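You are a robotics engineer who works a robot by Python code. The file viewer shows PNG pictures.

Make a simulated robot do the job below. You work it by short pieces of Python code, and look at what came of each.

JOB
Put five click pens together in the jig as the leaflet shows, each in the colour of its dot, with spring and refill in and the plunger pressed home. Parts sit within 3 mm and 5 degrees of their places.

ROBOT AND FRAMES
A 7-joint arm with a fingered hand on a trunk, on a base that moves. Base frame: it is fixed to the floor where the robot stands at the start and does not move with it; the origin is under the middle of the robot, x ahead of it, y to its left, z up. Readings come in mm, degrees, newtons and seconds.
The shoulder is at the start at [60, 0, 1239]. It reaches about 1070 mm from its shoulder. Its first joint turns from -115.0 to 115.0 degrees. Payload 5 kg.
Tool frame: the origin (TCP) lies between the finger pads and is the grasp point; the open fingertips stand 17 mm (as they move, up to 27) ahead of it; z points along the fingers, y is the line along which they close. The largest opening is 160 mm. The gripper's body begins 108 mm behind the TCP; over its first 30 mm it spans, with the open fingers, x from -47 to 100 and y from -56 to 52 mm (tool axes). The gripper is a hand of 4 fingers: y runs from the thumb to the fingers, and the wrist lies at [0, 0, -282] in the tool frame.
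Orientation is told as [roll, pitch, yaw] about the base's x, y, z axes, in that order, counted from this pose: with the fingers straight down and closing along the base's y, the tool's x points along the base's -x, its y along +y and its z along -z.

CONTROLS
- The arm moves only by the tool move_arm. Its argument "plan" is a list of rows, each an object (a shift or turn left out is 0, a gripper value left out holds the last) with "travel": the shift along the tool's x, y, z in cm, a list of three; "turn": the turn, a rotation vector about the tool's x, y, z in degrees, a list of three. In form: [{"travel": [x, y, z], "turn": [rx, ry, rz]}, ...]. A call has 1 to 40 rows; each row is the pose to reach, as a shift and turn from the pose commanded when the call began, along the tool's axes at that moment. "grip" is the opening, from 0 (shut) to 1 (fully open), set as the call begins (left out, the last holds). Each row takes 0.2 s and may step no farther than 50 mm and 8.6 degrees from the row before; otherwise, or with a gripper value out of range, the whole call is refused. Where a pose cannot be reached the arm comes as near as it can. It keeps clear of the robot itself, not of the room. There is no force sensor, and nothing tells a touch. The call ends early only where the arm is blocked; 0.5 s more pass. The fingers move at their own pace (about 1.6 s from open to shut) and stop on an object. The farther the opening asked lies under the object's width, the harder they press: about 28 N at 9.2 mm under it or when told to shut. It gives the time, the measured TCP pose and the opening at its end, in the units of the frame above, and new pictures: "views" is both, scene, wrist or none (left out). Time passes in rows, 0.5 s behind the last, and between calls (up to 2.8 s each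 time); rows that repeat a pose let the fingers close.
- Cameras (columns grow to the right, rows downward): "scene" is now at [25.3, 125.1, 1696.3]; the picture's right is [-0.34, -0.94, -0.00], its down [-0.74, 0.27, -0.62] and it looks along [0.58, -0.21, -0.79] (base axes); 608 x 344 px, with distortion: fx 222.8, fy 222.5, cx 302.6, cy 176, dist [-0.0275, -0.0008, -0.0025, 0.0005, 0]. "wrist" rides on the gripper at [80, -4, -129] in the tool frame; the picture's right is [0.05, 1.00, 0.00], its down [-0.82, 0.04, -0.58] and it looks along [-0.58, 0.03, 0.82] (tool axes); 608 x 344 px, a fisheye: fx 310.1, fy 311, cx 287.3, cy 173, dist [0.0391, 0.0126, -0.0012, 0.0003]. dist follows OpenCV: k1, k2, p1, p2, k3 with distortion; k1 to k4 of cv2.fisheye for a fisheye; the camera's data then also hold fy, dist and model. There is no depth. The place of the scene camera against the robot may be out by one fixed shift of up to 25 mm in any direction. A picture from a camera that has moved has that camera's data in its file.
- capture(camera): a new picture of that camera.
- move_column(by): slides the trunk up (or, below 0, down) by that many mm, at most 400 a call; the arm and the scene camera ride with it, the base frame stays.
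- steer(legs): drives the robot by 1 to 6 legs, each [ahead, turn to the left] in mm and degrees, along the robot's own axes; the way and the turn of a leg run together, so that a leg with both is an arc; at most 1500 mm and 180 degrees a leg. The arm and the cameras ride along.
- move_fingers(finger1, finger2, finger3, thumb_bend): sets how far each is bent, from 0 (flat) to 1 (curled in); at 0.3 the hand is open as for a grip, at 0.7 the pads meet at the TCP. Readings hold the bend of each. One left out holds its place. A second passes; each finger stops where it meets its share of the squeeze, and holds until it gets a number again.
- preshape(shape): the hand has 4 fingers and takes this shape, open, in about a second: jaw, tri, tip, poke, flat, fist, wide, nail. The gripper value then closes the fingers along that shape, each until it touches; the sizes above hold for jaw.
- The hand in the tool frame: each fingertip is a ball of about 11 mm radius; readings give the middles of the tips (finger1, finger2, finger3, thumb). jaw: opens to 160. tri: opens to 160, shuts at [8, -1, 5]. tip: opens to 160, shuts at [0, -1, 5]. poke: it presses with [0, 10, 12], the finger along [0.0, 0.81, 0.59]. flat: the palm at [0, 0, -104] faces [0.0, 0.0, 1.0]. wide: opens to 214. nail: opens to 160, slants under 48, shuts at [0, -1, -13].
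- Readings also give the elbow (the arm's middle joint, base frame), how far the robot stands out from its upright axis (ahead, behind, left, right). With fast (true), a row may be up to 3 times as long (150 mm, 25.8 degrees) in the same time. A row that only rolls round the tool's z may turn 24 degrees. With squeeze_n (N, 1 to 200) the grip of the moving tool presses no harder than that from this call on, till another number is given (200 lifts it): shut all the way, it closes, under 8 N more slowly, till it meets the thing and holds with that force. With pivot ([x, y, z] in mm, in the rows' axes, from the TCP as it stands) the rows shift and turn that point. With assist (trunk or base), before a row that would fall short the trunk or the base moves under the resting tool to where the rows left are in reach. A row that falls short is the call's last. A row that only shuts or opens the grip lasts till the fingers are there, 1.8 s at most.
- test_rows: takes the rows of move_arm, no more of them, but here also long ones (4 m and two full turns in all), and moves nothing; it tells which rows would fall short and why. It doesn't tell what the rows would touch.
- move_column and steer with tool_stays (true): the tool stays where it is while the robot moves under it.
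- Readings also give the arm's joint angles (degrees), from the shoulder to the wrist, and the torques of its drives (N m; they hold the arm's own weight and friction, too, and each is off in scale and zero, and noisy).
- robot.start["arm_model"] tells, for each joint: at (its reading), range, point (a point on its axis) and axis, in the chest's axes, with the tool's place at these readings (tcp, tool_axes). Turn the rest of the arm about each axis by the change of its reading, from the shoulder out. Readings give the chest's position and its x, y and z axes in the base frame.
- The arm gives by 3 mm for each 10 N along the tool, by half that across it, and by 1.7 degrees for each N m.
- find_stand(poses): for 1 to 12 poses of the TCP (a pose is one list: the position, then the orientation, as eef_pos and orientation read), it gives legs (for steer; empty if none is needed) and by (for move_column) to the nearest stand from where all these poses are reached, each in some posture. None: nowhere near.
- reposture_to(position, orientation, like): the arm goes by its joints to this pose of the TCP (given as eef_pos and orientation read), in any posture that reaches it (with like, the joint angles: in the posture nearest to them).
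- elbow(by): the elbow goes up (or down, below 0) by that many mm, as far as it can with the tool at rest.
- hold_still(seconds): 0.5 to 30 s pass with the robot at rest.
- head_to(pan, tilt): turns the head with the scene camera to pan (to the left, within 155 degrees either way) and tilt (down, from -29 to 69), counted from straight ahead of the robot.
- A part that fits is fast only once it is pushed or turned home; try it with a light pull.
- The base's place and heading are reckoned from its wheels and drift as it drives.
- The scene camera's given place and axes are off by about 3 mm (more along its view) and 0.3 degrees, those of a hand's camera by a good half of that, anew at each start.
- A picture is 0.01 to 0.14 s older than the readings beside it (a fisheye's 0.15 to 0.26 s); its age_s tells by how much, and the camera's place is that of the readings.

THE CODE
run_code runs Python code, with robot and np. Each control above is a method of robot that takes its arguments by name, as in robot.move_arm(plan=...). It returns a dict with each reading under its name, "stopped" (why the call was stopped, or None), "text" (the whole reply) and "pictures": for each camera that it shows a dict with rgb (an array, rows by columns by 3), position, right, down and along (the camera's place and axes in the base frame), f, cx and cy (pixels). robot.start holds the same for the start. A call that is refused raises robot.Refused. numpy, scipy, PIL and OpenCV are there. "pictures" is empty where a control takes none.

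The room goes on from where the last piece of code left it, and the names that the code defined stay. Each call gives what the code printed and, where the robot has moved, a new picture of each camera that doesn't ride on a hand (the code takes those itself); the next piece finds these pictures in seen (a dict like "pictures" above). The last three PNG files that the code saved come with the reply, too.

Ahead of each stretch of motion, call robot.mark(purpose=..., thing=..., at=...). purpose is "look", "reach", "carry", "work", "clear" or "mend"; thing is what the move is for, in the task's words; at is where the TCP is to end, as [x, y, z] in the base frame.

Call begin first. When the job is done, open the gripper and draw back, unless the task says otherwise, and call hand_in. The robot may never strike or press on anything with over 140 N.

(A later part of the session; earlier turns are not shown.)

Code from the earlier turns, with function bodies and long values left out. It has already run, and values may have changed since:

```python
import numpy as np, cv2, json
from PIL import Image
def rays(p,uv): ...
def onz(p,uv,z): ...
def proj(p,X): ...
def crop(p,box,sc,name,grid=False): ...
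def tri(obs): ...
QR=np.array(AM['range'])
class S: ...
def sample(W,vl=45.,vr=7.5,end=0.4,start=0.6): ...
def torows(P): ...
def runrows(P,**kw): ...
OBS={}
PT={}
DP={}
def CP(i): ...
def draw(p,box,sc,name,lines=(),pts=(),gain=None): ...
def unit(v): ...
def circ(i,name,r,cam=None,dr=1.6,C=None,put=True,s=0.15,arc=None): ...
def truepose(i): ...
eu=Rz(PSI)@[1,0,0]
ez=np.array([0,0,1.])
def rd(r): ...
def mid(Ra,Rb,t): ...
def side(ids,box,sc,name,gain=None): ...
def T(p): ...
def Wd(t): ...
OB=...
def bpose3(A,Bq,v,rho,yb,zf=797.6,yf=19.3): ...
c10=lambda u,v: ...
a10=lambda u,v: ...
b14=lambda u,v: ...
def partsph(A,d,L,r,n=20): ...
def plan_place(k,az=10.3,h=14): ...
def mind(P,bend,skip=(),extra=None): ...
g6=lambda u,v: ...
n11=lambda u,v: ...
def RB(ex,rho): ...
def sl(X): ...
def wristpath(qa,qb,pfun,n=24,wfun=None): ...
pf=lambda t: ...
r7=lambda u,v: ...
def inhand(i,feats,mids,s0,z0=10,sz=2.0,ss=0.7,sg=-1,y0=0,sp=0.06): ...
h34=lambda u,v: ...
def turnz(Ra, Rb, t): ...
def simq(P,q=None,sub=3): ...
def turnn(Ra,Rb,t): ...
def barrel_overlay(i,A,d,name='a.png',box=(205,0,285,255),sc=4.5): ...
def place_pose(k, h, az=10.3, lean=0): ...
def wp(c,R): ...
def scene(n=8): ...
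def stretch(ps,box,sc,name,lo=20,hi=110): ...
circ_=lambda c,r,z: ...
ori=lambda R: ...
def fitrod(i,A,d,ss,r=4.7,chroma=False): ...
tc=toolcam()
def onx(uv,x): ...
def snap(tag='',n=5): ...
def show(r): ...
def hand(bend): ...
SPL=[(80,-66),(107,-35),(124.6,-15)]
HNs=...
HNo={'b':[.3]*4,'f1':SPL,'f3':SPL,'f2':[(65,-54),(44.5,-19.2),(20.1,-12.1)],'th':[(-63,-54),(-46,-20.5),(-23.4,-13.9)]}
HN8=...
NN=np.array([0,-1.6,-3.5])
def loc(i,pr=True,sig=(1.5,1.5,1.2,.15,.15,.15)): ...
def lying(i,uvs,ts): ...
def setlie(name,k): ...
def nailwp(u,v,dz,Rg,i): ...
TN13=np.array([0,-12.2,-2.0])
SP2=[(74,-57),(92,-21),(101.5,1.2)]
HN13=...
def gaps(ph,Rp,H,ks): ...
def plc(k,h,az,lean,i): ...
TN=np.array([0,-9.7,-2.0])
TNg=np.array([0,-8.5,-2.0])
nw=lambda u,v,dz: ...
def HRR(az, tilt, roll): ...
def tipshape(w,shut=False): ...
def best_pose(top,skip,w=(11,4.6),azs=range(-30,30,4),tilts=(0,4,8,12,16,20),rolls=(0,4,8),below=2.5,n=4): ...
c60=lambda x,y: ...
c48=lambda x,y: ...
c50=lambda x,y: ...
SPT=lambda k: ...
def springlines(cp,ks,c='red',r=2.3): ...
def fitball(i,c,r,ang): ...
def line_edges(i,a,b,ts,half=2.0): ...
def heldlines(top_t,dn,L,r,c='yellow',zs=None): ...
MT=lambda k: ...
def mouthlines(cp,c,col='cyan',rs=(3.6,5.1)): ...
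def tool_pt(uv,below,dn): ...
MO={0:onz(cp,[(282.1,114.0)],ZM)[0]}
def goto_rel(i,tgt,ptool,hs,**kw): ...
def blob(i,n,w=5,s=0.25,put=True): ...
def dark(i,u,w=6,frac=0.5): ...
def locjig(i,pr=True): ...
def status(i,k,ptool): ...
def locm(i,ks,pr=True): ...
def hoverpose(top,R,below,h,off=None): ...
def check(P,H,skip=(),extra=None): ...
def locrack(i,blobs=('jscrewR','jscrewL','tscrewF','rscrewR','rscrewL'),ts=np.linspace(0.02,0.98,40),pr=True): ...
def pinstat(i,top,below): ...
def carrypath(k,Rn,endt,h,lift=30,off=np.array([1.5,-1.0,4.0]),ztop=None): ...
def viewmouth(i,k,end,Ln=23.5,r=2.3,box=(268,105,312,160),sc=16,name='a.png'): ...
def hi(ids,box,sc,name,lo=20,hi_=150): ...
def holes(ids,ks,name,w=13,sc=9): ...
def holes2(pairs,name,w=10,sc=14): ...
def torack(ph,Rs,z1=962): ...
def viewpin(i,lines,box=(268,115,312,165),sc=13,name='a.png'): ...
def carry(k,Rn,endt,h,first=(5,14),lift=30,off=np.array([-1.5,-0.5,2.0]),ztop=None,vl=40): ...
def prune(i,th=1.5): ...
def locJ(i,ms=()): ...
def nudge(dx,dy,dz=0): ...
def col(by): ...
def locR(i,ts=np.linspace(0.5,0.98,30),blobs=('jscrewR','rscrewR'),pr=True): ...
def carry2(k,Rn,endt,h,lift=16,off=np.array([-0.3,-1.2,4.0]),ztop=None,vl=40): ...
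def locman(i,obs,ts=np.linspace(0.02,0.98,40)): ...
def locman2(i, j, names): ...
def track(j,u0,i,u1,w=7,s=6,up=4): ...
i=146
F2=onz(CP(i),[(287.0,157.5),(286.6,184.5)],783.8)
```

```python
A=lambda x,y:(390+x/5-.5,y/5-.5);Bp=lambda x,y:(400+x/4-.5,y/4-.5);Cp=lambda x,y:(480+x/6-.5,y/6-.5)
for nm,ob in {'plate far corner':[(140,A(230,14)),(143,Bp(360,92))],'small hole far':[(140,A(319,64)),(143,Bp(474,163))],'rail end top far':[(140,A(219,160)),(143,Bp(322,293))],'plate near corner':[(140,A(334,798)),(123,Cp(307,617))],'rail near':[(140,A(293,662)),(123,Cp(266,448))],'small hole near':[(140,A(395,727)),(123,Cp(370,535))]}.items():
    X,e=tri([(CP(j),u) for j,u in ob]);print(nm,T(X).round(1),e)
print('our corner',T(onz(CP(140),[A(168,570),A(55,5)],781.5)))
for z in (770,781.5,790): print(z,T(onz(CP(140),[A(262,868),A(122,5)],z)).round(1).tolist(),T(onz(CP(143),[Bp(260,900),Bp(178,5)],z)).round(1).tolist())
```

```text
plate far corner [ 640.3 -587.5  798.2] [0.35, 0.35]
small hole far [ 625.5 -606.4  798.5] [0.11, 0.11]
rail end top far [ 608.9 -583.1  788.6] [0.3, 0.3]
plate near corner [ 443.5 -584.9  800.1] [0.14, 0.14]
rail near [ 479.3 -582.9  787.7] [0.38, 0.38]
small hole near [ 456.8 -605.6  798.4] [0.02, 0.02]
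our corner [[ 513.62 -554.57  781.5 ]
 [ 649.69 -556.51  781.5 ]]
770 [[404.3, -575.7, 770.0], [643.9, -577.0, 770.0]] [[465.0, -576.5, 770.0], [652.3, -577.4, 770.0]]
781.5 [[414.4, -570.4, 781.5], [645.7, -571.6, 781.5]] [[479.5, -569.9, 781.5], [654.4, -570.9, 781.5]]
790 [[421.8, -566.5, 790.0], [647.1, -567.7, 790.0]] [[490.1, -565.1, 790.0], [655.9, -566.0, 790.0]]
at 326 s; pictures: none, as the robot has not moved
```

```python
def sbox(X,lo,hi):
    c=(np.array(lo)+hi)/2.;h=(np.array(hi,float)-lo)/2;q=np.abs(X-c)-h;return np.linalg.norm(np.maximum(q,0),axis=1)+np.minimum(q.max(1),0)
OB['next']=lambda X:np.minimum.reduce([sbox(X,[440,-800,788],[643,-585,800]),sbox(X,[470,-800,780],[490,-582.5,790]),sbox(X,[598,-800,780],[612,-582.5,790]),sbox(X,[412,-900,700],[900,-569.5,782])])
OB['table']=lambda X:sbox(X,[513,-556,700],[900,0,781.5])
dS=unit(F2[0]-F2[1]);azS=np.degrees(np.arctan2(dS[1],dS[0]));print('az base',azS)
HN16={'b':[.3]*4,'f1':SPL,'f3':SPL,'f2':[(64,-53.6),(43,-19.1),(18.5,-12)],'th':[(-62.4,-53.6),(-44.5,-20.5),(-21.5,-14.1)]}
NP=np.array([0,-1.5,-1.5])
G2=F2[1]+dS*16.3
for mis in (0,-5,-10,-14):
    for tl in (0,4,8):
        for ro in (-4,-5):
            R=HRR(azS+mis,tl,ro);p=G2*[1,1,0]+ez*781.5-R@(NP+[0,2,0])
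            g=gaps(p,R,HN16,['next','table','jig','bar4','rack1']);g2=gaps(p,R,HNs,['next','table']);print(mis,tl,ro,g,g2)
```

```text
az base -11.502312251032489
0 0 -4 {'next': (-4.9, 'f1tip'), 'table': (-0.2, 'thtip'), 'jig': (11.8, 'thtip'), 'bar4': (5.9, 'palm'), 'rack1': (14.8, 'thmid')} {'next': (-2.0, 'f1tip'), 'table': (-1.7, 'f3tip')}
0 0 -5 {'next': (-3.1, 'f1tip'), 'table': (-0.6, 'thtip'), 'jig': (11.8, 'thtip'), 'bar4': (4.6, 'palm'), 'rack1': (14.4, 'thmid')} {'next': (-0.1, 'f1tip'), 'table': (-0.1, 'thtip')}
0 4 -4 {'next': (-3.1, 'f1tip'), 'table': (-0.2, 'thtip'), 'jig': (10.0, 'thprox'), 'bar4': (-2.3, 'palm'), 'rack1': (15.9, 'thmid')} {'next': (0.1, 'f1tip'), 'table': (-3.8, 'f3tip')}
0 4 -5 {'next': (-1.1, 'f1tip'), 'table': (-0.6, 'thtip'), 'jig': (10.1, 'thprox'), 'bar4': (-3.9, 'palm'), 'rack1': (15.6, 'thmid')} {'next': (2.0, 'f1tip'), 'table': (-1.9, 'f3tip')}
0 8 -4 {'next': (-1.1, 'f1tip'), 'table': (-0.3, 'thtip'), 'jig': (5.7, 'thprox'), 'bar4': (-8.3, 'palm'), 'rack1': (17.1, 'thmid')} {'next': (2.2, 'f1tip'), 'table': (-5.9, 'f3tip')}
0 8 -5 {'next': (0.9, 'f1tip'), 'table': (-0.7, 'thtip'), 'jig': (5.7, 'thprox'), 'bar4': (-10.4, 'palm'), 'rack1': (16.7, 'thmid')} {'next': (4.1, 'f1tip'), 'table': (-4.0, 'f3tip')}
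-5 0 -4 {'next': (-3.3, 'f1tip'), 'table': (-0.2, 'thtip'), 'jig': (15.4, 'thtip'), 'bar4': (8.4, 'palm'), 'rack1': (11.4, 'thmid')} {'next': (-1.6, 'f1tip'), 'table': (-1.7, 'f3tip')}
-5 0 -5 {'next': (-1.7, 'f1tip'), 'table': (-0.6, 'thtip'), 'jig': (15.4, 'thtip'), 'bar4': (7.6, 'palm'), 'rack1': (11.0, 'thmid')} {'next': (0.3, 'f1tip'), 'table': (-0.1, 'thtip')}
-5 4 -4 {'next': (-1.6, 'f1tip'), 'table': (-0.2, 'thtip'), 'jig': (14.2, 'thtip'), 'bar4': (-0.9, 'palm'), 'rack1': (12.5, 'thmid')} {'next': (0.5, 'f1tip'), 'table': (-3.8, 'f3tip')}
-5 4 -5 {'next': (0.2, 'f1tip'), 'table': (-0.6, 'thtip'), 'jig': (14.2, 'thtip'), 'bar4': (-1.9, 'palm'), 'rack1': (12.1, 'thmid')} {'next': (2.3, 'f1tip'), 'table': (-1.9, 'f3tip')}
-5 8 -4 {'next': (0.2, 'f1tip'), 'table': (-0.3, 'thtip'), 'jig': (10.6, 'thprox'), 'bar4': (-9.1, 'palm'), 'rack1': (13.5, 'thmid')} {'next': (2.5, 'f1tip'), 'table': (-5.9, 'f3tip')}
-5 8 -5 {'next': (2.1, 'f1tip'), 'table': (-0.7, 'thtip'), 'jig': (10.7, 'thprox'), 'bar4': (-10.6, 'palm'), 'rack1': (13.1, 'thmid')} {'next': (4.4, 'f1tip'), 'table': (-4.0, 'f3tip')}
-10 0 -4 {'next': (-0.6, 'f1tip'), 'table': (-0.2, 'thtip'), 'jig': (18.8, 'thtip'), 'bar4': (11.7, 'palm'), 'rack1': (8.2, 'thmid')} {'next': (-0.4, 'f1tip'), 'table': (-1.7, 'f3tip')}
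-10 0 -5 {'next': (0.7, 'f1tip'), 'table': (-0.6, 'thtip'), 'jig': (18.8, 'thtip'), 'bar4': (11.3, 'palm'), 'rack1': (7.7, 'thmid')} {'next': (1.3, 'f1tip'), 'table': (-0.1, 'thtip')}
-10 4 -4 {'next': (0.9, 'f1tip'), 'table': (-0.2, 'thtip'), 'jig': (17.6, 'thtip'), 'bar4': (1.7, 'palm'), 'rack1': (9.2, 'thmid')} {'next': (1.4, 'f1tip'), 'table': (-3.8, 'f3tip')}
-10 4 -5 {'next': (2.4, 'f1tip'), 'table': (-0.6, 'thtip'), 'jig': (17.6, 'thtip'), 'bar4': (1.2, 'palm'), 'rack1': (8.7, 'thmid')} {'next': (3.2, 'f1tip'), 'table': (-1.9, 'f3tip')}
-10 8 -4 {'next': (2.6, 'f1tip'), 'table': (-0.3, 'thtip'), 'jig': (15.4, 'thprox'), 'bar4': (-7.8, 'palm'), 'rack1': (10.2, 'thmid')} {'next': (3.4, 'f1tip'), 'table': (-5.9, 'f3tip')}
-10 8 -5 {'next': (4.3, 'f1tip'), 'table': (-0.7, 'thtip'), 'jig': (15.7, 'thprox'), 'bar4': (-8.5, 'palm'), 'rack1': (9.7, 'thmid')} {'next': (5.2, 'f1tip'), 'table': (-4.0, 'f3tip')}
-14 0 -4 {'next': (2.3, 'f1tip'), 'table': (-0.2, 'thtip'), 'jig': (21.4, 'thtip'), 'bar4': (14.6, 'palm'), 'rack1': (5.9, 'thmid')} {'next': (1.2, 'f1tip'), 'table': (-1.2, 'f3tip')}
-14 0 -5 {'next': (3.3, 'f1tip'), 'table': (-0.6, 'thtip'), 'jig': (21.4, 'thtip'), 'bar4': (14.5, 'palm'), 'rack1': (5.4, 'thmid')} {'next': (2.7, 'f1tip'), 'table': (-0.1, 'thtip')}
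-14 4 -4 {'next': (3.7, 'f1tip'), 'table': (-0.2, 'thtip'), 'jig': (20.3, 'thtip'), 'bar4': (4.4, 'palm'), 'rack1': (6.8, 'thmid')} {'next': (2.9, 'f1tip'), 'table': (-3.1, 'f3tip')}
-14 4 -5 {'next': (5.0, 'f1tip'), 'table': (-0.6, 'thtip'), 'jig': (20.3, 'thtip'), 'bar4': (4.4, 'palm'), 'rack1': (6.3, 'thmid')} {'next': (4.5, 'f1tip'), 'table': (-1.3, 'f3tip')}
-14 8 -4 {'next': (5.2, 'f1tip'), 'table': (-0.3, 'thtip'), 'jig': (18.9, 'thprox'), 'bar4': (-5.4, 'palm'), 'rack1': (7.7, 'thmid')} {'next': (4.7, 'f1tip'), 'table': (-4.9, 'f3tip')}
-14 8 -5 {'next': (6.7, 'f1tip'), 'table': (-0.7, 'thtip'), 'jig': (19.1, 'thprox'), 'bar4': (-5.5, 'palm'), 'rack1': (7.2, 'thmid')} {'next': (6.4, 'f1tip'), 'table': (-3.3, 'f3tip')}
at 326 s; pictures: none, as the robot has not moved
```

```python
print(QR)
Rg=HRR(azS-13,1,-5);pg=G2*[1,1,0]+ez*781.5-Rg@(NP+[0,2,0])
SE=np.array([-16.3,-1.6,-4.0])
def upright_path(pg,Rg,k,az,h=8,tilt=90):
    Rh=HRR(az,tilt,0);pe=MO[k]+ez*h-Rh@SE;a=T(pg);b=T(pe)
    return [(pg+ez*40,Rg),(Wd([a[0]+10,a[1],900]),mid(Rg,Rh,.05)),(Wd([a[0]+10,a[1]*.8+b[1]*.2,985]),mid(Rg,Rh,.3)),(Wd([a[0]*.5+b[0]*.5,a[1]*.45+b[1]*.55,1010]),mid(Rg,Rh,.7)),(pe+ez*30,Rh),(pe,Rh)],pe,Rh
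p0,R0_=S.p.copy(),S.R.copy()
P0=sample([(S.p+ez*40,S.R),(pg+ez*20,Rg),(pg,Rg)])
for az in (-40,-25,-10,10,25):
    W,pe,Rh=upright_path(pg,Rg,3,az);S.p,S.R=pg,Rg;P=sample(W);S.p,S.R=p0,R0_
    Q=simq(P0+P);print(az,len(P),'end',Q[-1].round(),'max step',np.abs(np.diff(Q,axis=0)).max(0).round(), 'clear',round(mind(P[3:],HNs,skip=('bar3',)),1))
    print('   ',robot.test_rows(plan=torows(P0+P))['text'].split('\nfingertips')[0][:200])
```

```text
[[-112.  112.]
 [ -18.  155.]
 [-147.  147.]
 [   2.  147.]
 [-164.  164.]
 [-164.  164.]
 [-172.  172.]]
-40 16 end [  15.   68.    6.  124. -198.  128.  225.] max step [ 9.  8. 12. 11. 36. 17. 33.] clear 9.9
    every row is in reach
-25 16 end [  47.   73.   22.  126. -240.  128.  200.] max step [13.  8. 17. 11. 48. 18. 38.] clear 11.9
    every row is in reach
-10 16 end [  32.   68.   -1.  125.   22. -127.  131.] max step [28.  7. 35. 11. 32. 27. 26.] clear 12.9
    every row is in reach
10 17 end [ 68.  71.  22. 116. -43. -87. 103.] max step [ 7.  7. 12. 10. 10. 19.  9.] clear 18.1
    every row is in reach
25 18 end [118. 137.  81. 106. -66.  42.  -2.] max step [ 7. 16.  7.  9.  7.  9. 19.] clear 15.6
    every row is in reach
at 326 s; pictures: scene
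```

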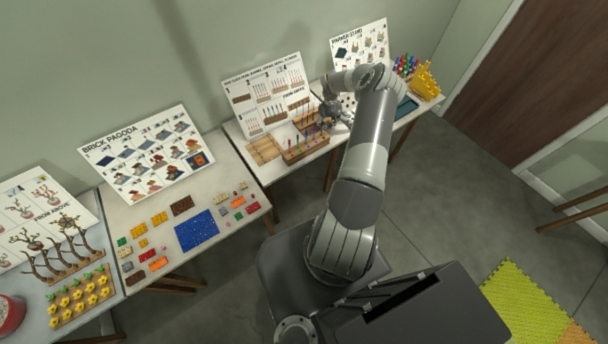

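```python
OFFR=truepose(146)[0]-S.pics[146]['cmd'][0];print(OFFR)
ptop=pg-OFFR+ez*72+eu*6
P=sample([(S.p+ez*20,S.R),(ptop,Rg)]);check(P,tipshape(3,True))
HNW={'b':[.3]*4,'f1':SPL,'f3':SPL};print(gaps(ptop+OFFR,Rg,HNW,list(OB)))
assert mind([(ptop,Rg)],HNW)>8
robot.mark(purpose='mend',thing='toppled spring for the purple pen',at=pg.tolist())
runrows(P,squeeze_n=30);rd(robot.preshape(shape='nail'))
r=runrows([(S.p,S.R)],grip=17/160,squeeze_n=30);print(r['fingertips'])
P=sample([(pg-OFFR+ez*45,Rg),(pg-OFFR+ez*14,Rg)],vl=15);check(P,HN16)
runrows(P);rd(robot.hold_still(seconds=0.5));snap('nail over spring',n=10);i=S.i;DP[i]=DP[146].copy()
draw(S.pics[i],(0,0,608,344),2,'b.png',pts=[(proj(CP(i),PT[n]),'blue') for n in ['rscrewL','rscrewR','jscrewR']]+[(proj(CP(i),[F2[1],F2[1]+dS*23.5]),'red')])
```

```text
[3.28 1.63 3.  ]
q range [ 45.  70.  32.  66. -63.  58.  86.] [ 46.  72.  34.  66. -62.  64.  92.] max step [0.7 2.5 0.6 1.4 0.8 3.1 2.6]
4 rows; nearest: [(15.6, 'table', 'thtip', 0), (17.1, 'bar4', 'palm', 0), (17.1, 'next', 'f1tip', 0), (19.7, 'rack1', 'thtip', 0)]
every row is in reach
{'table': (45.9, 'thtip'), 'jig': (53.5, 'thtip'), 'tray': (182.2, 'thtip'), 'leaflet': (120.2, 'thtip'), 'rack1': (39.9, 'thtip'), 'rack2': (33.6, 'thtip'), 'rack3': (57.1, 'thtip'), 'next': (65.8, 'f2tip'), 'rf0': (76.2, 'thtip'), 'pl0': (35.4, 'thtip'), 'rf1': (71.6, 'thtip'), 'pl1': (26.9, 'thtip'), 'rf2': (81.0, 'thmid'), 'pl2': (42.8, 'thmid'), 'rf3': (74.8, 'cam'), 'pl3': (70.3, 'thmid'), 'rf4': (76.8, 'cam'), 'pl4': (101.4, 'thmid'), 'sp4': (104.1, 'thtip'), 'bar2': (105.1, 'palm'), 'bar4': (40.0, 'palm'), 'bar0': (189.6, 'thtip'), 'bar3': (67.1, 'palm'), 'bar1': (147.2, 'palm')}
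t 327.2 stop None T [ 601.5 -455.4  852.4] w 0.0 q [44.6, 69.6, 31.4, 66.3, -60.5, 63.5, 92.7] chest 1236.1
   err [0.7 1.2 3.4] [ 0.14 -0.18  0.02]
t 328.1 stop None T [ 601.5 -456.5  851.4] w 160.1 q [44.5, 69.7, 31.4, 66.2, -60.5, 63.5, 92.6] chest 1236.1
   err [0.9 0.1 2.4] [ 0.14 -0.18  0.12]
   tips [[29.7, 122.6, -12.5], [-0.1, 86.3, 8.2], [-29.1, 122.9, -12.6], [0.4, -85.4, 6.8]] [0.02, 0.32, 0.03, 0.31] tq [0.12, -30.85, 5.64, -8.73, -0.24, -0.12, 0.14]
t 331.4 stop None T [ 601.5 -456.6  851.4] w 17.6 q [44.5, 69.6, 31.4, 66.2, -60.5, 63.5, 92.6] chest 1236.1
   err [ 1.  -0.   2.4] [ 0.14 -0.18  0.12]
[[30.0, 124.2, -14.2], [0.1, 16.0, -12.5], [-30.3, 122.9, -14.6], [-0.2, -22.6, -15.3]]
q range [ 44.  70.  30.  64. -61.  59.  93.] [ 45.  75.  31.  66. -61.  62.  95.] max step [0.3 1.6 0.3 0.9 0.2 1.2 0.7]
5 rows; nearest: [(11.2, 'bar4', 'palm', 3), (11.7, 'next', 'f1tip', 4), (12.9, 'table', 'thtip', 4), (16.4, 'rack1', 'thmid', 4)]
every row is in reach
t 332.8 stop None T [ 594.2 -454.9  793.8] w 16.8 q [44.3, 74.9, 30.5, 64.8, -61.9, 59.4, 95.0] chest 1234.6
   err [-0.5  1.4  2.8] [ 0.18 -0.09  0.12]
t 333.3 stop None T [ 594.  -454.9  794. ] w 16.8 q [44.3, 74.8, 30.5, 64.9, -61.9, 59.3, 95.1] chest 1234.6
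   err [-0.7  1.3  3. ] [ 0.14 -0.18  0.12]
   tips [[30.1, 123.9, -15.1], [-0.1, 19.2, -10.7], [-30.0, 123.2, -14.6], [0.0, -21.7, -13.6]] [0.02, 0.71, 0.02, 0.56] tq [0.62, -31.16, 6.32, -8.17, -0.21, -0.16, 0.19]
pic 147 nail over spring
at 333 s; pictures: scene, b.png
```

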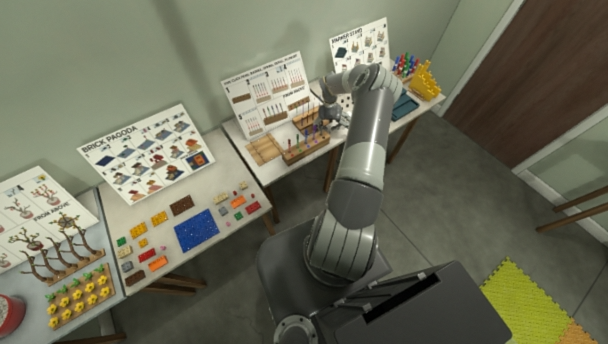

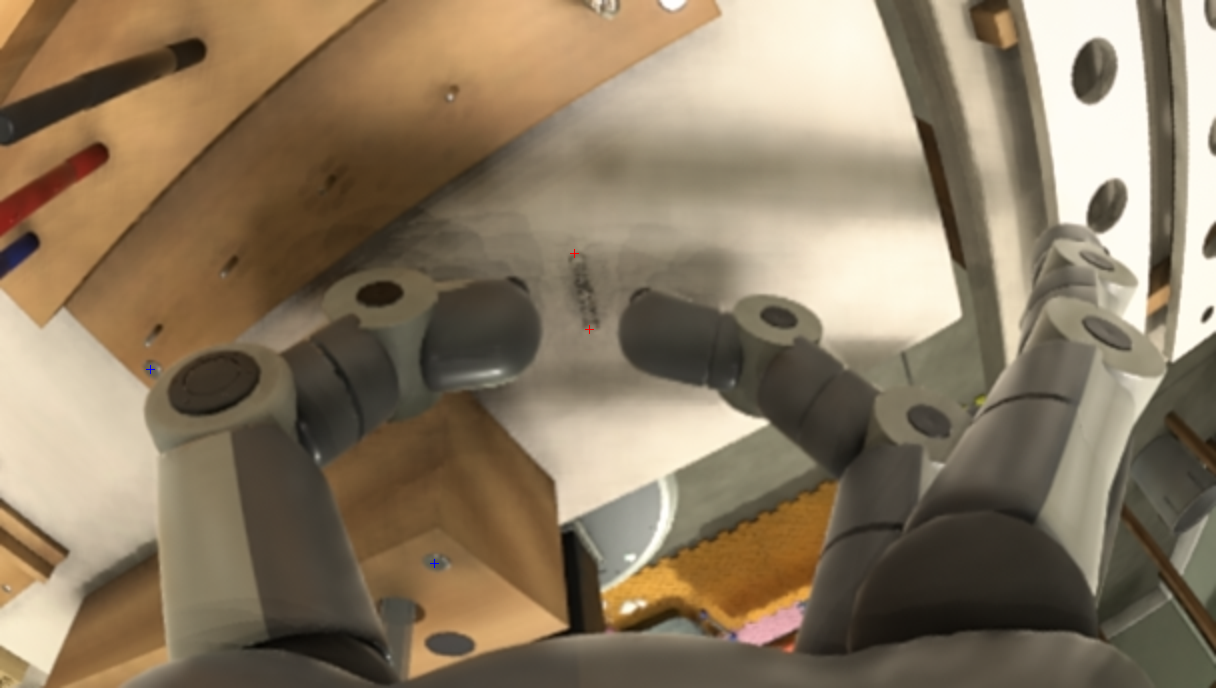

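```python
i=147
OBS[(i,'rscrewL')]=(75.7,184.,0.5);OBS[(i,'jscrewR')]=(217.8,280.7,0.5);loc(i,False);locrack(i,blobs=())
o=Image.new('RGB',(1200,800))
o.paste(draw(S.pics[i],(250,110,330,190),10,'a.png',gain=0.8),(0,0))
o.paste(draw(S.pics[i],(62,170,92,200),13,'a.png',lines=mouthlines(CP(i),PT['rscrewL'],rs=(2.9,))),(800,0))
o.paste(draw(S.pics[i],(203,266,233,296),13,'a.png',lines=mouthlines(CP(i),PT['jscrewR'],rs=(2.9,))),(800,400));o.save('a.png')
pt,Rt=truepose(i);print(T(pt+Rt@NP))
```

```text
loc 147 [2.83 0.52 1.54 0.02 0.01 0.11] sd [0.24 0.39 0.48] res {'rscrewL': [0.1, -0.0], 'jscrewR': [0.0, 0.3]}
[ 597.85 -452.96  795.95]
at 333 s; pictures: a.png
```

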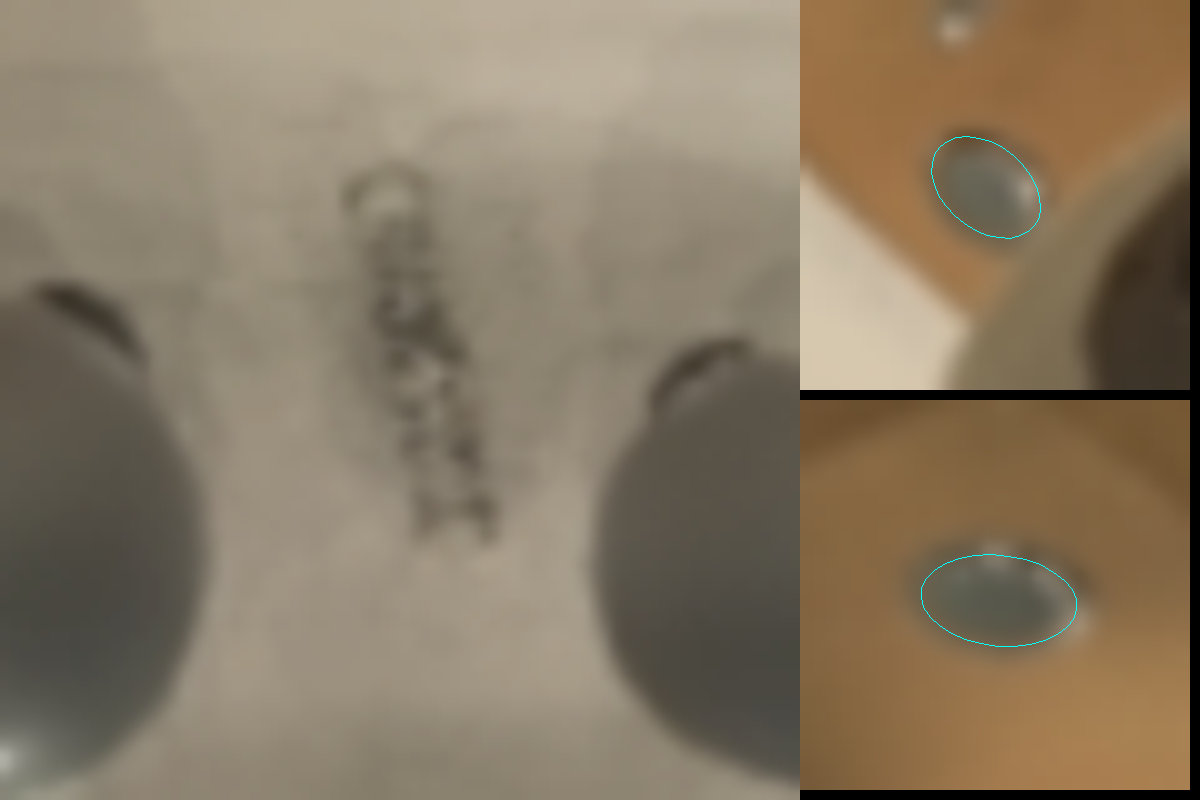

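```python
i=147;E2=onz(CP(i),[(288.0,128.2),(295.3,163.5)],783.8);dS=unit(E2[0]-E2[1]);print(T(E2),np.linalg.norm(E2[0]-E2[1]),np.degrees(np.arctan2(dS[1],dS[0])))
G2=(E2[0]+E2[1])/2+dS*4.0
P=goto_rel(i,G2*[1,1,0]+ez*781.5,NP+[0,1.5,0],[8,4,2.0])
pt,Rt=truepose(i);print(gaps(P[-1][0]+pt-S.p-ez*2,Rt,HN16,['next','table','jig','bar4','rack1']))
runrows(P);rd(robot.hold_still(seconds=0.5));snap('nails at spring',n=10);i=S.i;locman2(i,147,('rscrewL','jscrewR'));locrack(i,blobs=())
pt,Rt=truepose(i);print(T(pt+Rt@NP),((E2-pt)@Rt).round(1))
draw(S.pics[i],(240,110,340,200),9,'a.png',gain=0.8,pts=[(proj(CP(i),E2),'red')])
crop(S.pics[i],(0,0,608,344),2,'b.png')
```

```text
[[ 603.91 -458.18  783.8 ]
 [ 583.25 -450.29  783.8 ]] 22.120291623459035 -10.614295125341107
{'next': (2.2, 'f1tip'), 'table': (-0.4, 'thtip'), 'jig': (19.8, 'thtip'), 'bar4': (10.4, 'palm'), 'rack1': (7.2, 'thmid')}
t 334.3 stop None T [ 596.6 -455.3  779.6] w 16.8 q [43.9, 76.5, 30.1, 63.1, -61.7, 58.9, 94.7] chest 1234.6
   err [1.3 2.8 1.2] [ 0.14 -0.18  0.12]
t 334.8 stop None T [ 596.6 -455.3  779.6] w 16.8 q [43.9, 76.5, 30.1, 63.2, -61.7, 58.9, 94.7] chest 1234.6
   err [1.3 2.8 1.2] [ 0.23 -0.22  0.12]
   tips [[30.1, 123.9, -15.1], [-0.1, 19.2, -10.7], [-30.0, 123.2, -14.6], [0.2, -20.8, -14.2]] [0.02, 0.71, 0.02, 0.56] tq [1.37, -30.47, 4.94, -8.14, -0.26, -0.01, 0.17]
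pic 148 nails at spring
loc 148 [2.02 1.45 0.26 0.06 0.01 0.2 ] sd [0.43 1.12 0.93] res {'rscrewL': [0.1, 0.3]}
[ 598.56 -454.61  782.35] [[  6.5  -1.5  -2.9]
 [-15.1   3.7  -2.8]]
at 335 s; pictures: scene, a.png, b.png
```

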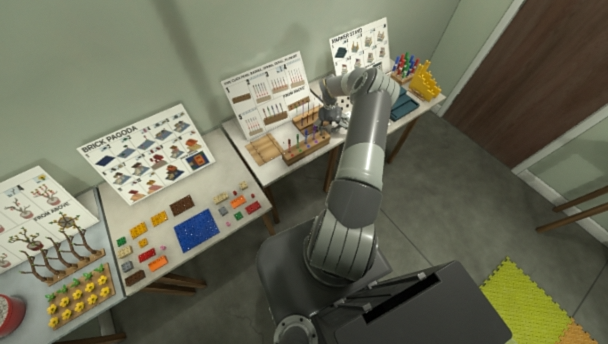

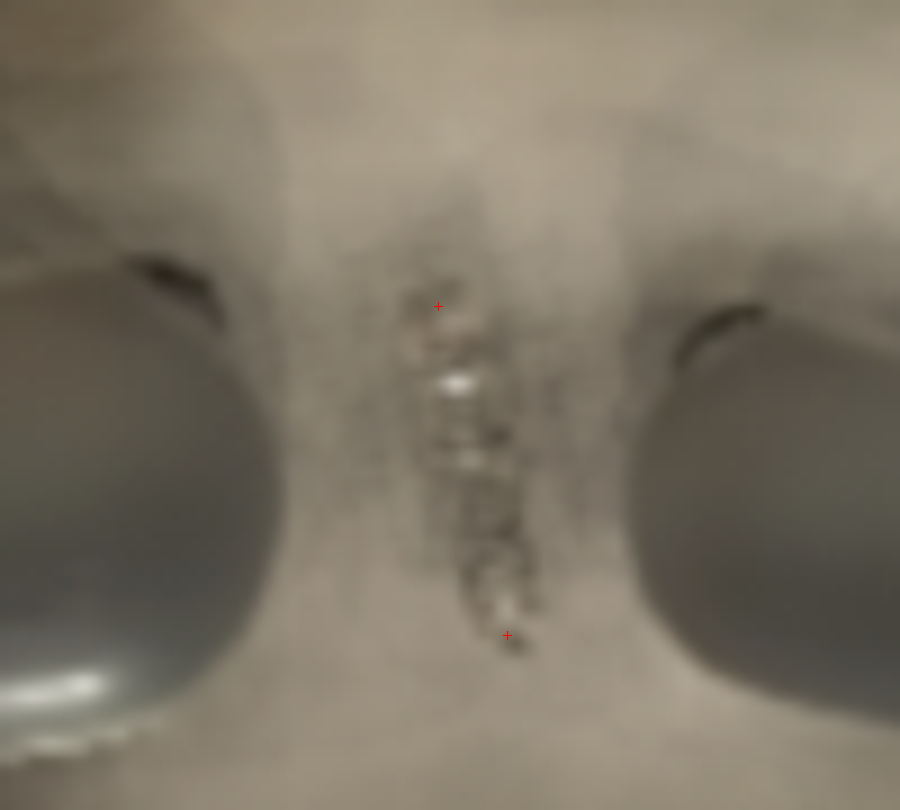

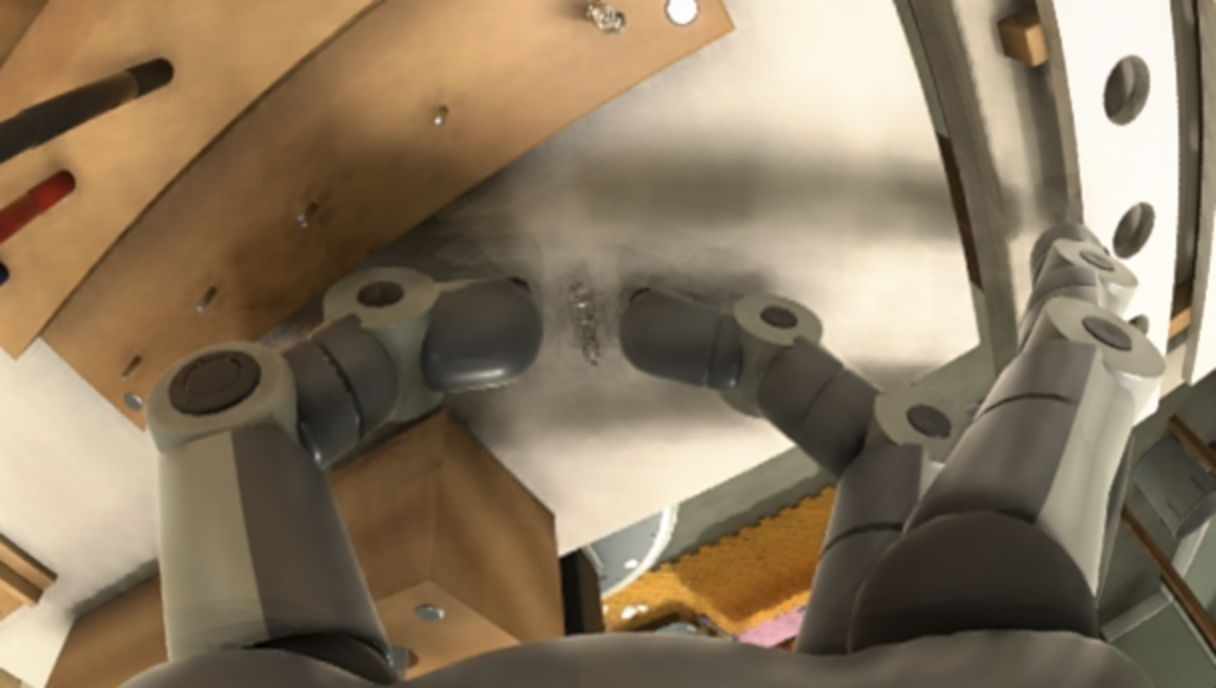

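```python
runrows([(S.p-ez*2.0,S.R)]);print(S.last['fingertips'],S.last['joint torques'])
r=runrows([(S.p,S.R)],grip=0,squeeze_n=5);rd(robot.hold_still(seconds=0.6));snap('nails shut',n=8);i=S.i;DP[i]=DP[148].copy()
draw(S.pics[i],(240,110,340,200),9,'a.png',gain=0.8)
```

```text
t 335.2 stop None T [ 596.9 -455.1  779.2] w 17.0 q [43.9, 76.6, 30.1, 63.1, -61.7, 58.8, 94.7] chest 1234.7
   err [1.5 3.1 2.8] [ 0.23 -0.22  0.12]
[[30.1, 123.9, -15.1], [-0.1, 19.2, -10.7], [-30.0, 123.2, -14.6], [0.2, -20.8, -14.2]] [1.03, -29.32, 4.72, -8.07, -0.39, -0.14, 0.06]
t 336.5 stop None T [ 597.4 -456.6  779.4] w 0.1 q [43.9, 76.6, 30.1, 63.1, -61.7, 58.8, 94.7] chest 1234.6
   err [2.3 1.7 3. ] [ 0.23 -0.22  0.12]
t 337.1 stop None T [ 596.4 -455.4  779.5] w 0.1 q [43.9, 76.7, 30.0, 63.0, -61.7, 58.9, 94.7] chest 1234.6
   err [1.1 2.7 3.1] [ 0.18 -0.09  0.12]
   tips [[30.2, 112.0, -4.8], [1.1, 5.3, -12.8], [-30.4, 110.4, -4.5], [0.1, -12.4, -15.4]] [0.13, 0.76, 0.13, 0.86] tq [-0.65, -30.09, 4.7, -7.86, -0.2, -0.14, 0.05]
pic 149 nails shut
at 337 s; pictures: scene, a.png
```

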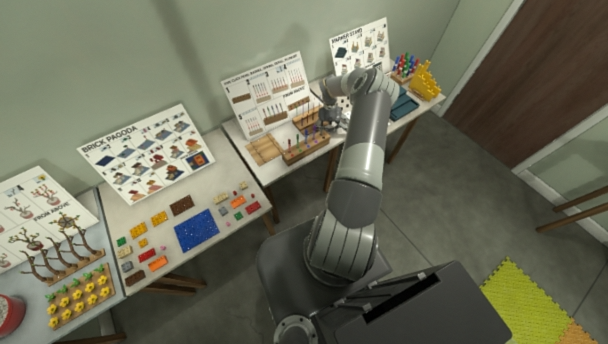

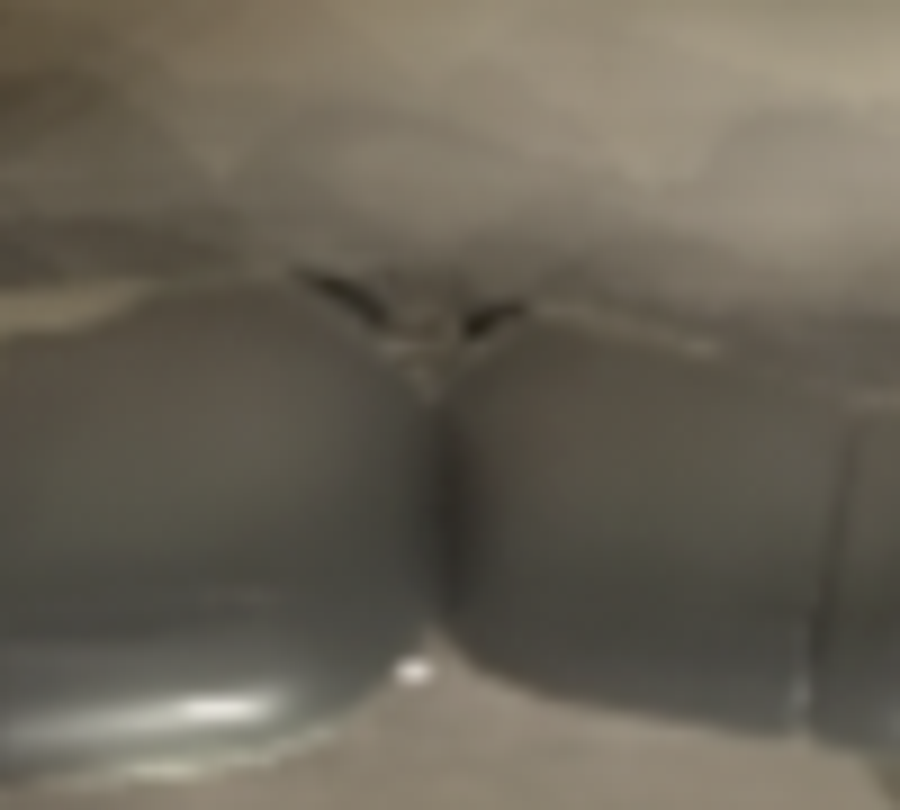

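```python
robot.mark(purpose='carry',thing='spring into the purple barrel',at=(MO[3]+ez*10).tolist())
runrows([(S.p+ez*h,S.R) for h in (5,12,20,30)]);rd(robot.hold_still(seconds=0.5));snap('nails lifted',n=12);i=S.i;DP[i]=DP[148].copy()
side([149,150],(265,125,315,205),11,'a.png',gain=0.8);crop(S.pics[i],(0,0,608,344),2,'b.png')
```

```text
t 338.3 stop None T [ 595.  -458.5  807.3] w 0.1 q [44.3, 73.4, 30.2, 65.1, -60.8, 60.1, 94.0] chest 1234.6
   err [ 0.3 -0.6  0.9] [ 0.14 -0.18  0.12]
t 338.8 stop None T [ 595.1 -458.7  807.4] w 0.1 q [44.3, 73.4, 30.2, 65.0, -60.8, 60.2, 93.9] chest 1234.6
   err [ 0.4 -0.8  1. ] [ 0.14 -0.18  0.12]
   tips [[29.8, 100.0, 2.1], [0.5, 5.3, -12.0], [-30.4, 100.0, 1.4], [0.1, -12.4, -15.4]] [0.22, 0.76, 0.23, 0.86] tq [-0.37, -30.96, 5.8, -8.38, -0.3, -0.13, 0.07]
pic 150 nails lifted
at 339 s; pictures: scene, a.png, b.png
```

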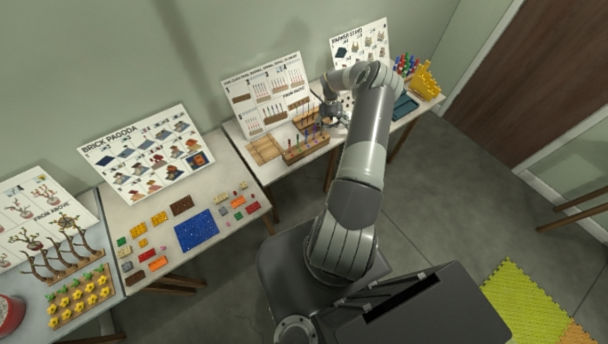

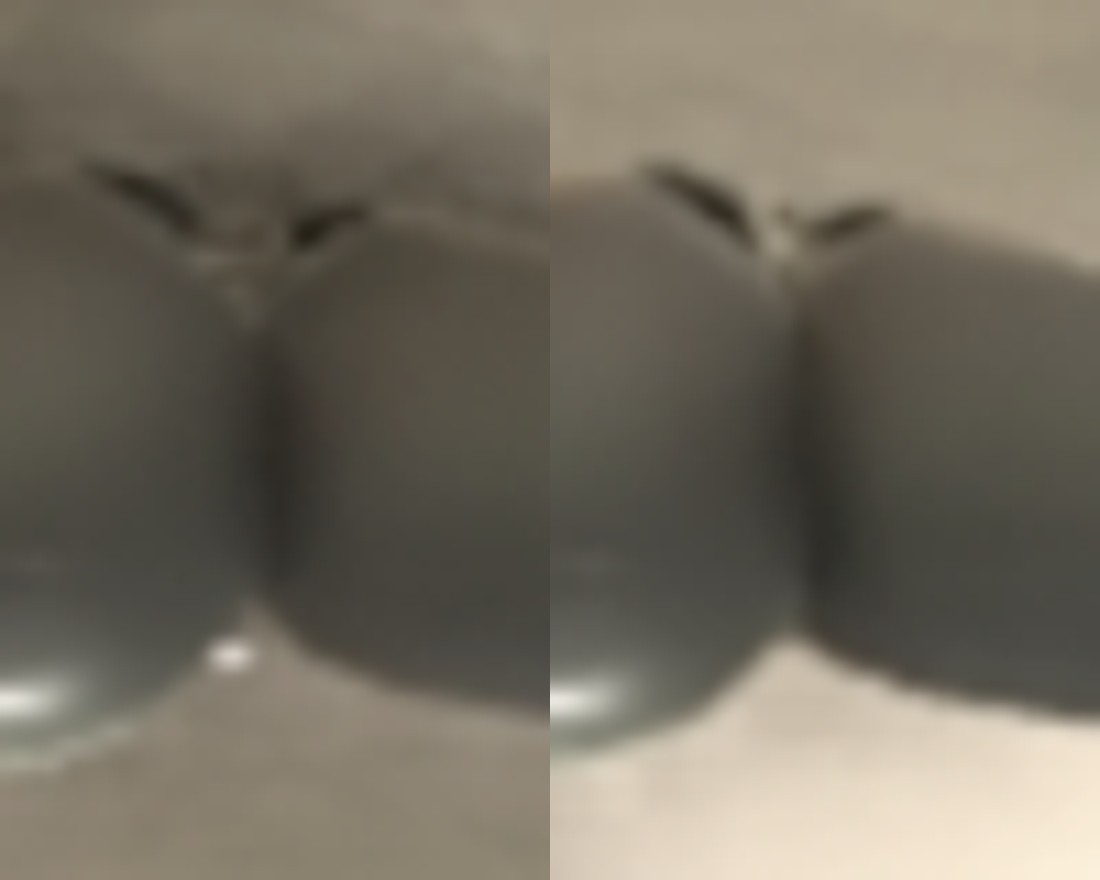

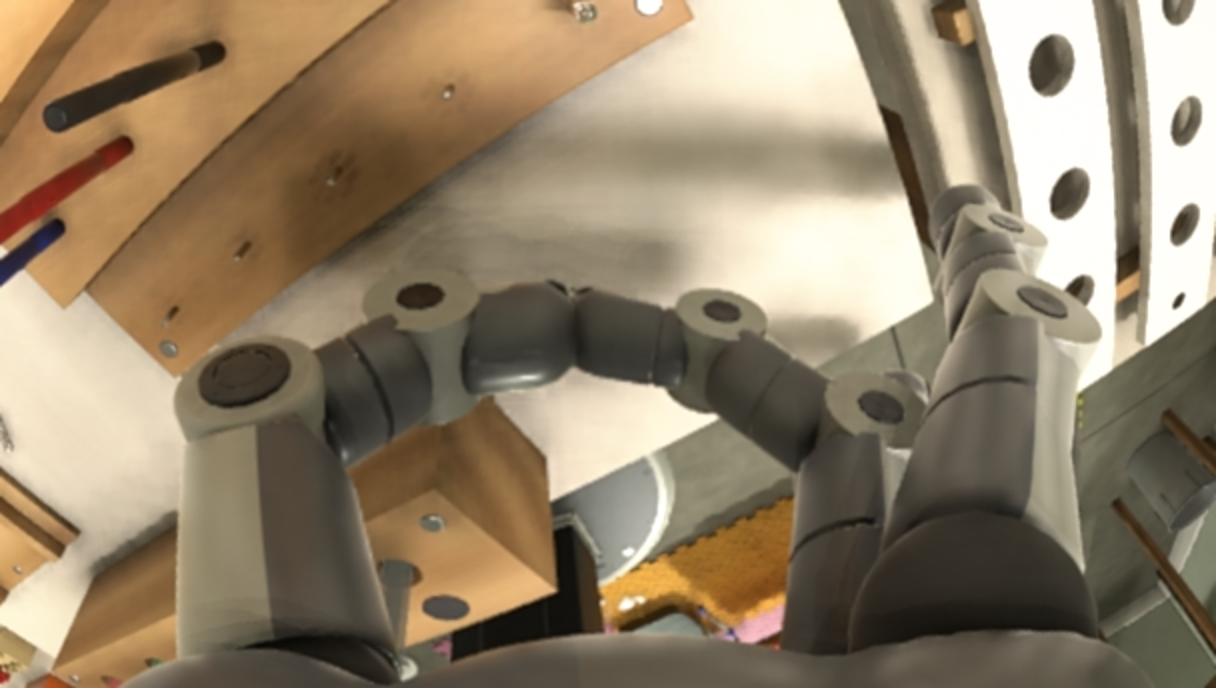

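```python
def tz(uv,z):
    r=rays(tc,[uv])[0];o=tc['position'];return o+r*(z-o[2])/r[2]
print(tz((286.0,145.5),-3.7),tz((286.5,147.5),-3.3),tz((285.4,184),-3.3))
SE=np.array([tz((286.0,145.5),-3.7)[0]-22.0,-2.0,-3.7]);print(SE)
HNc={'b':[.3]*4,'f1':SP2,'f3':SP2,'f2':[(57,-51.5),(31,-18.2),(5.3,-12.3)],'th':[(-58.5,-52),(-36.5,-20.4),(-12.4,-15)]}
Rh=HRR(10,90,0);pe=MO[3]+ez*12-Rh@SE-np.array([1.,0,2]);a=T(S.p);b=T(pe)
W=[(Wd([a[0]+8,a[1],870]),mid(S.R,Rh,.03)),(Wd([a[0]+14,a[1]*.9+b[1]*.1,950]),mid(S.R,Rh,.18)),(Wd([a[0]+10,a[1]*.7+b[1]*.3,1000]),mid(S.R,Rh,.45)),(Wd([a[0]*.4+b[0]*.6,a[1]*.3+b[1]*.7,1005]),mid(S.R,Rh,.8)),(pe+ez*24,Rh),(pe,Rh)]
P=sample(W,vl=35,vr=6.5,end=0.25);check(P,HNc);print(simq(P).round())
```

```text
[ 5.84 -2.5  -3.7 ] [ 4.51 -2.2  -3.3 ] [-17.45  -1.65  -3.3 ]
[-16.16  -2.    -3.7 ]
q range [ 45.  39.  21.  67. -60. -86.  93.] [ 70.  71.  42. 124. -36.  61. 121.] max step [ 4.9  6.2  9.5  7.5  9.7 16.1  6.1]
19 rows; nearest: [(16.3, 'bar4', 'palm', 0), (19.4, 'bar3', 'f2tip', 18), (20.9, 'bar2', 'thmid', 18), (20.9, 'jig', 'thmid', 0)]
every row is in reach
[[ 45.  71.  31.  67. -60.  61.  94.]
 [ 46.  67.  32.  70. -60.  61.  93.]
 [ 49.  62.  34.  76. -59.  56.  95.]
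 [ 53.  57.  37.  83. -59.  49.  98.]
 [ 57.  53.  39.  90. -58.  40. 102.]
 [ 61.  50.  41.  96. -59.  31. 105.]
 [ 64.  47.  42. 102. -59.  20. 110.]
 [ 65.  44.  39. 107. -60.   9. 115.]
 [ 60.  41.  30. 112. -57.  -7. 121.]
 [ 56.  39.  23. 116. -47. -22. 118.]
 [ 57.  40.  21. 119. -41. -34. 114.]
 [ 59.  42.  21. 122. -38. -45. 111.]
 [ 62.  46.  22. 124. -36. -54. 109.]
 [ 65.  50.  23. 124. -37. -63. 107.]
 [ 67.  55.  23. 124. -38. -71. 106.]
 [ 69.  61.  24. 122. -40. -79. 104.]
 [ 70.  67.  24. 120. -42. -85. 102.]
 [ 69.  70.  23. 118. -43. -86. 102.]
 [ 69.  71.  22. 116. -43. -86. 102.]]
at 339 s; pictures: scene
```

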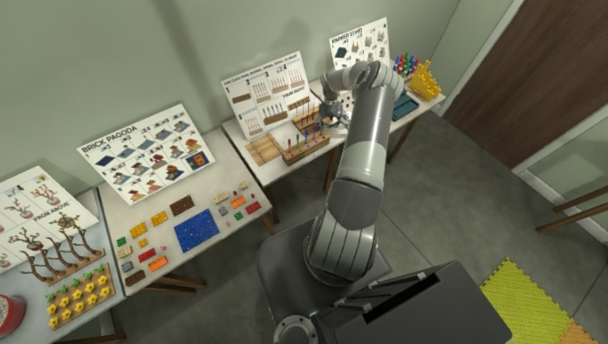

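```python
runrows(P);rd(robot.hold_still(seconds=0.6));snap('level over purple',n=12);i=S.i
print([(j,DP[j].round(2)) for j in (61,62,63,86,87) if j in DP],[[k[1] for k in OBS if k[0]==j] for j in (62,86)])
DP[i]=DP[62].copy() if 62 in DP else np.zeros(6)
draw(S.pics[i],(0,0,608,344),2,'b.png',pts=[(proj(CP(i),PT[n]),'blue') for n in ['rscrewL','rscrewR','jscrewL','jscrewR','d0','d1','d2','d3','d4','m2','m3','m4']]+[(proj(CP(i),[MO[0],MO[1]]),'red')])
draw(S.pics[i],(262,130,312,225),9,'a.png',gain=0.8,lines=mouthlines(CP(i),MO[3],rs=(3.2,4.8)))
```

```text
t 343.0 stop None T [ 568.8 -331.5  955. ] w 0.1 q [69.2, 71.1, 22.5, 116.9, -43.1, -85.5, 101.5] chest 1234.4
   err [ 0.4 -0.1  1. ] [ 0.11  0.28 -0.1 ]
t 343.6 stop None T [ 568.9 -331.5  955.2] w 0.1 q [69.1, 70.9, 22.6, 116.9, -43.1, -85.3, 101.4] chest 1234.4
   err [ 0.5 -0.   1.2] [0.13 0.38 0.  ]
   tips [[29.8, 100.0, 2.1], [-0.2, 5.3, -13.2], [-29.5, 99.7, 1.9], [0.1, -12.4, -15.4]] [0.22, 0.76, 0.23, 0.87] tq [0.85, -22.78, 6.85, -2.19, -0.52, -1.7, 0.07]
pic 151 level over purple
[(61, array([0.02, 0.  , 0.33, 0.07, 0.01, 0.11])), (62, array([ 0.2 , -0.01, -0.97, -0.04, -0.03,  0.04])), (86, array([-1.05,  0.47, -1.23, -0.04, -0.17,  0.02]))] [['d0', 'd3', 'd4', 'h3'], ['d0', 'd1', 'd2', 'rf0t', 'rf4t']]
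at 344 s; pictures: scene, b.png, a.png
```

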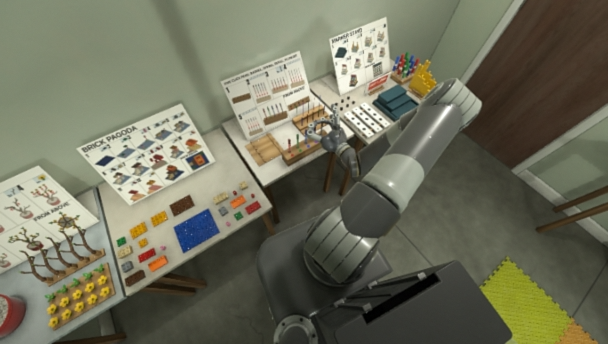

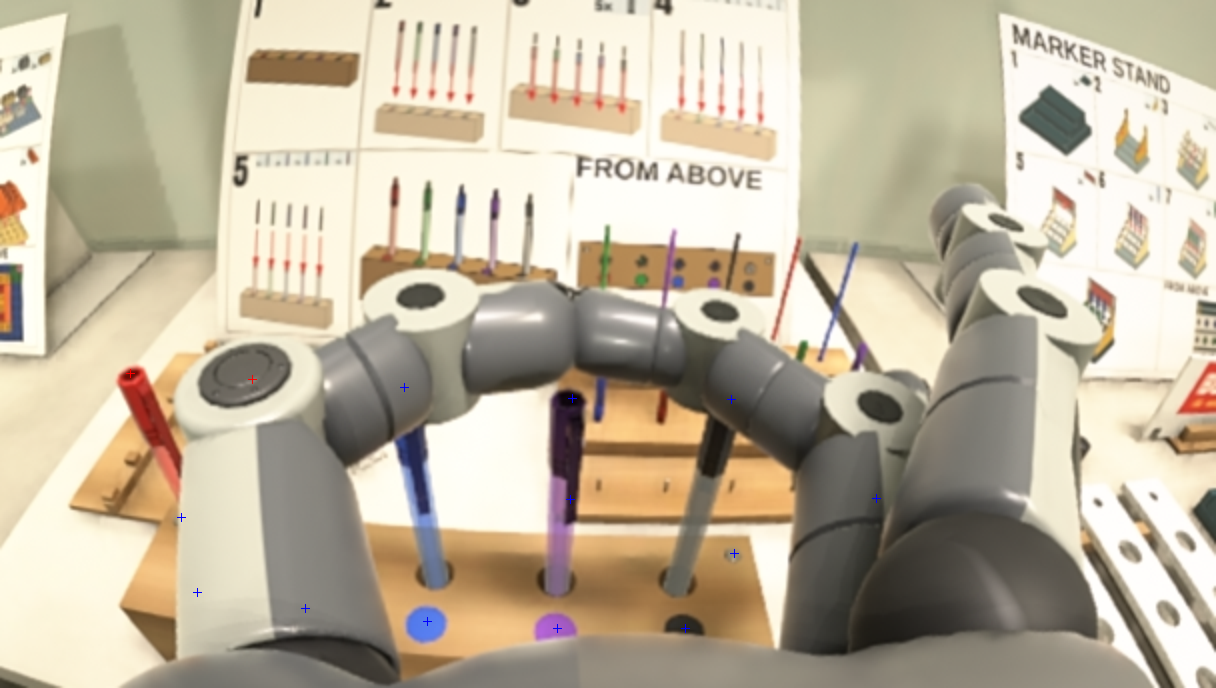

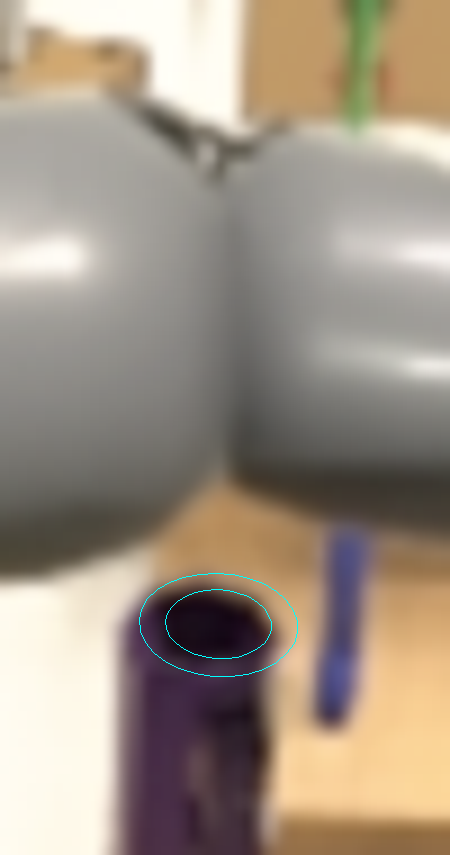

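```python
i=151
for it in range(2):
    blob(i,'jscrewR',w=7,s=0.4);C,rr,k=circ(i,'d2',7.4,dr=2.5,s=0.2);print(rr,k);loc(i,False)
o=Image.new('RGB',(1200,900))
L=sum([mouthlines(CP(i),PT[n],rs=(7.45,)) for n in ('h2','h3','h4','d2','d3','d4')],[])+mouthlines(CP(i),PT['jscrewR'],rs=(2.9,))
o.paste(draw(S.pics[i],(190,265,390,330),6,'a.png',lines=L),(0,0))
o.paste(draw(S.pics[i],(290,100,440,185),6,'a.png',pts=[(proj(CP(i),PT['rf%dt'%k]),'red') for k in range(5)]),(0,390))
o.paste(draw(S.pics[i],(50,170,90,238),7.5,'a.png',lines=mouthlines(CP(i),MO[0],rs=(3.2,4.8))),(900,390));o.save('a.png')
loc(i)
side([150,151],(274,136,300,160),23,'b.png',gain=0.8)
```

```text
7.29 47
6.65 47
loc 151 [  9.56   4.43 -18.97   0.25   0.01  -0.22] sd [0.46 0.47 0.73] res {'jscrewR': [-0.4, 1.2], 'd2': [0.1, -0.3]}
at 344 s; pictures: a.png, b.png
```

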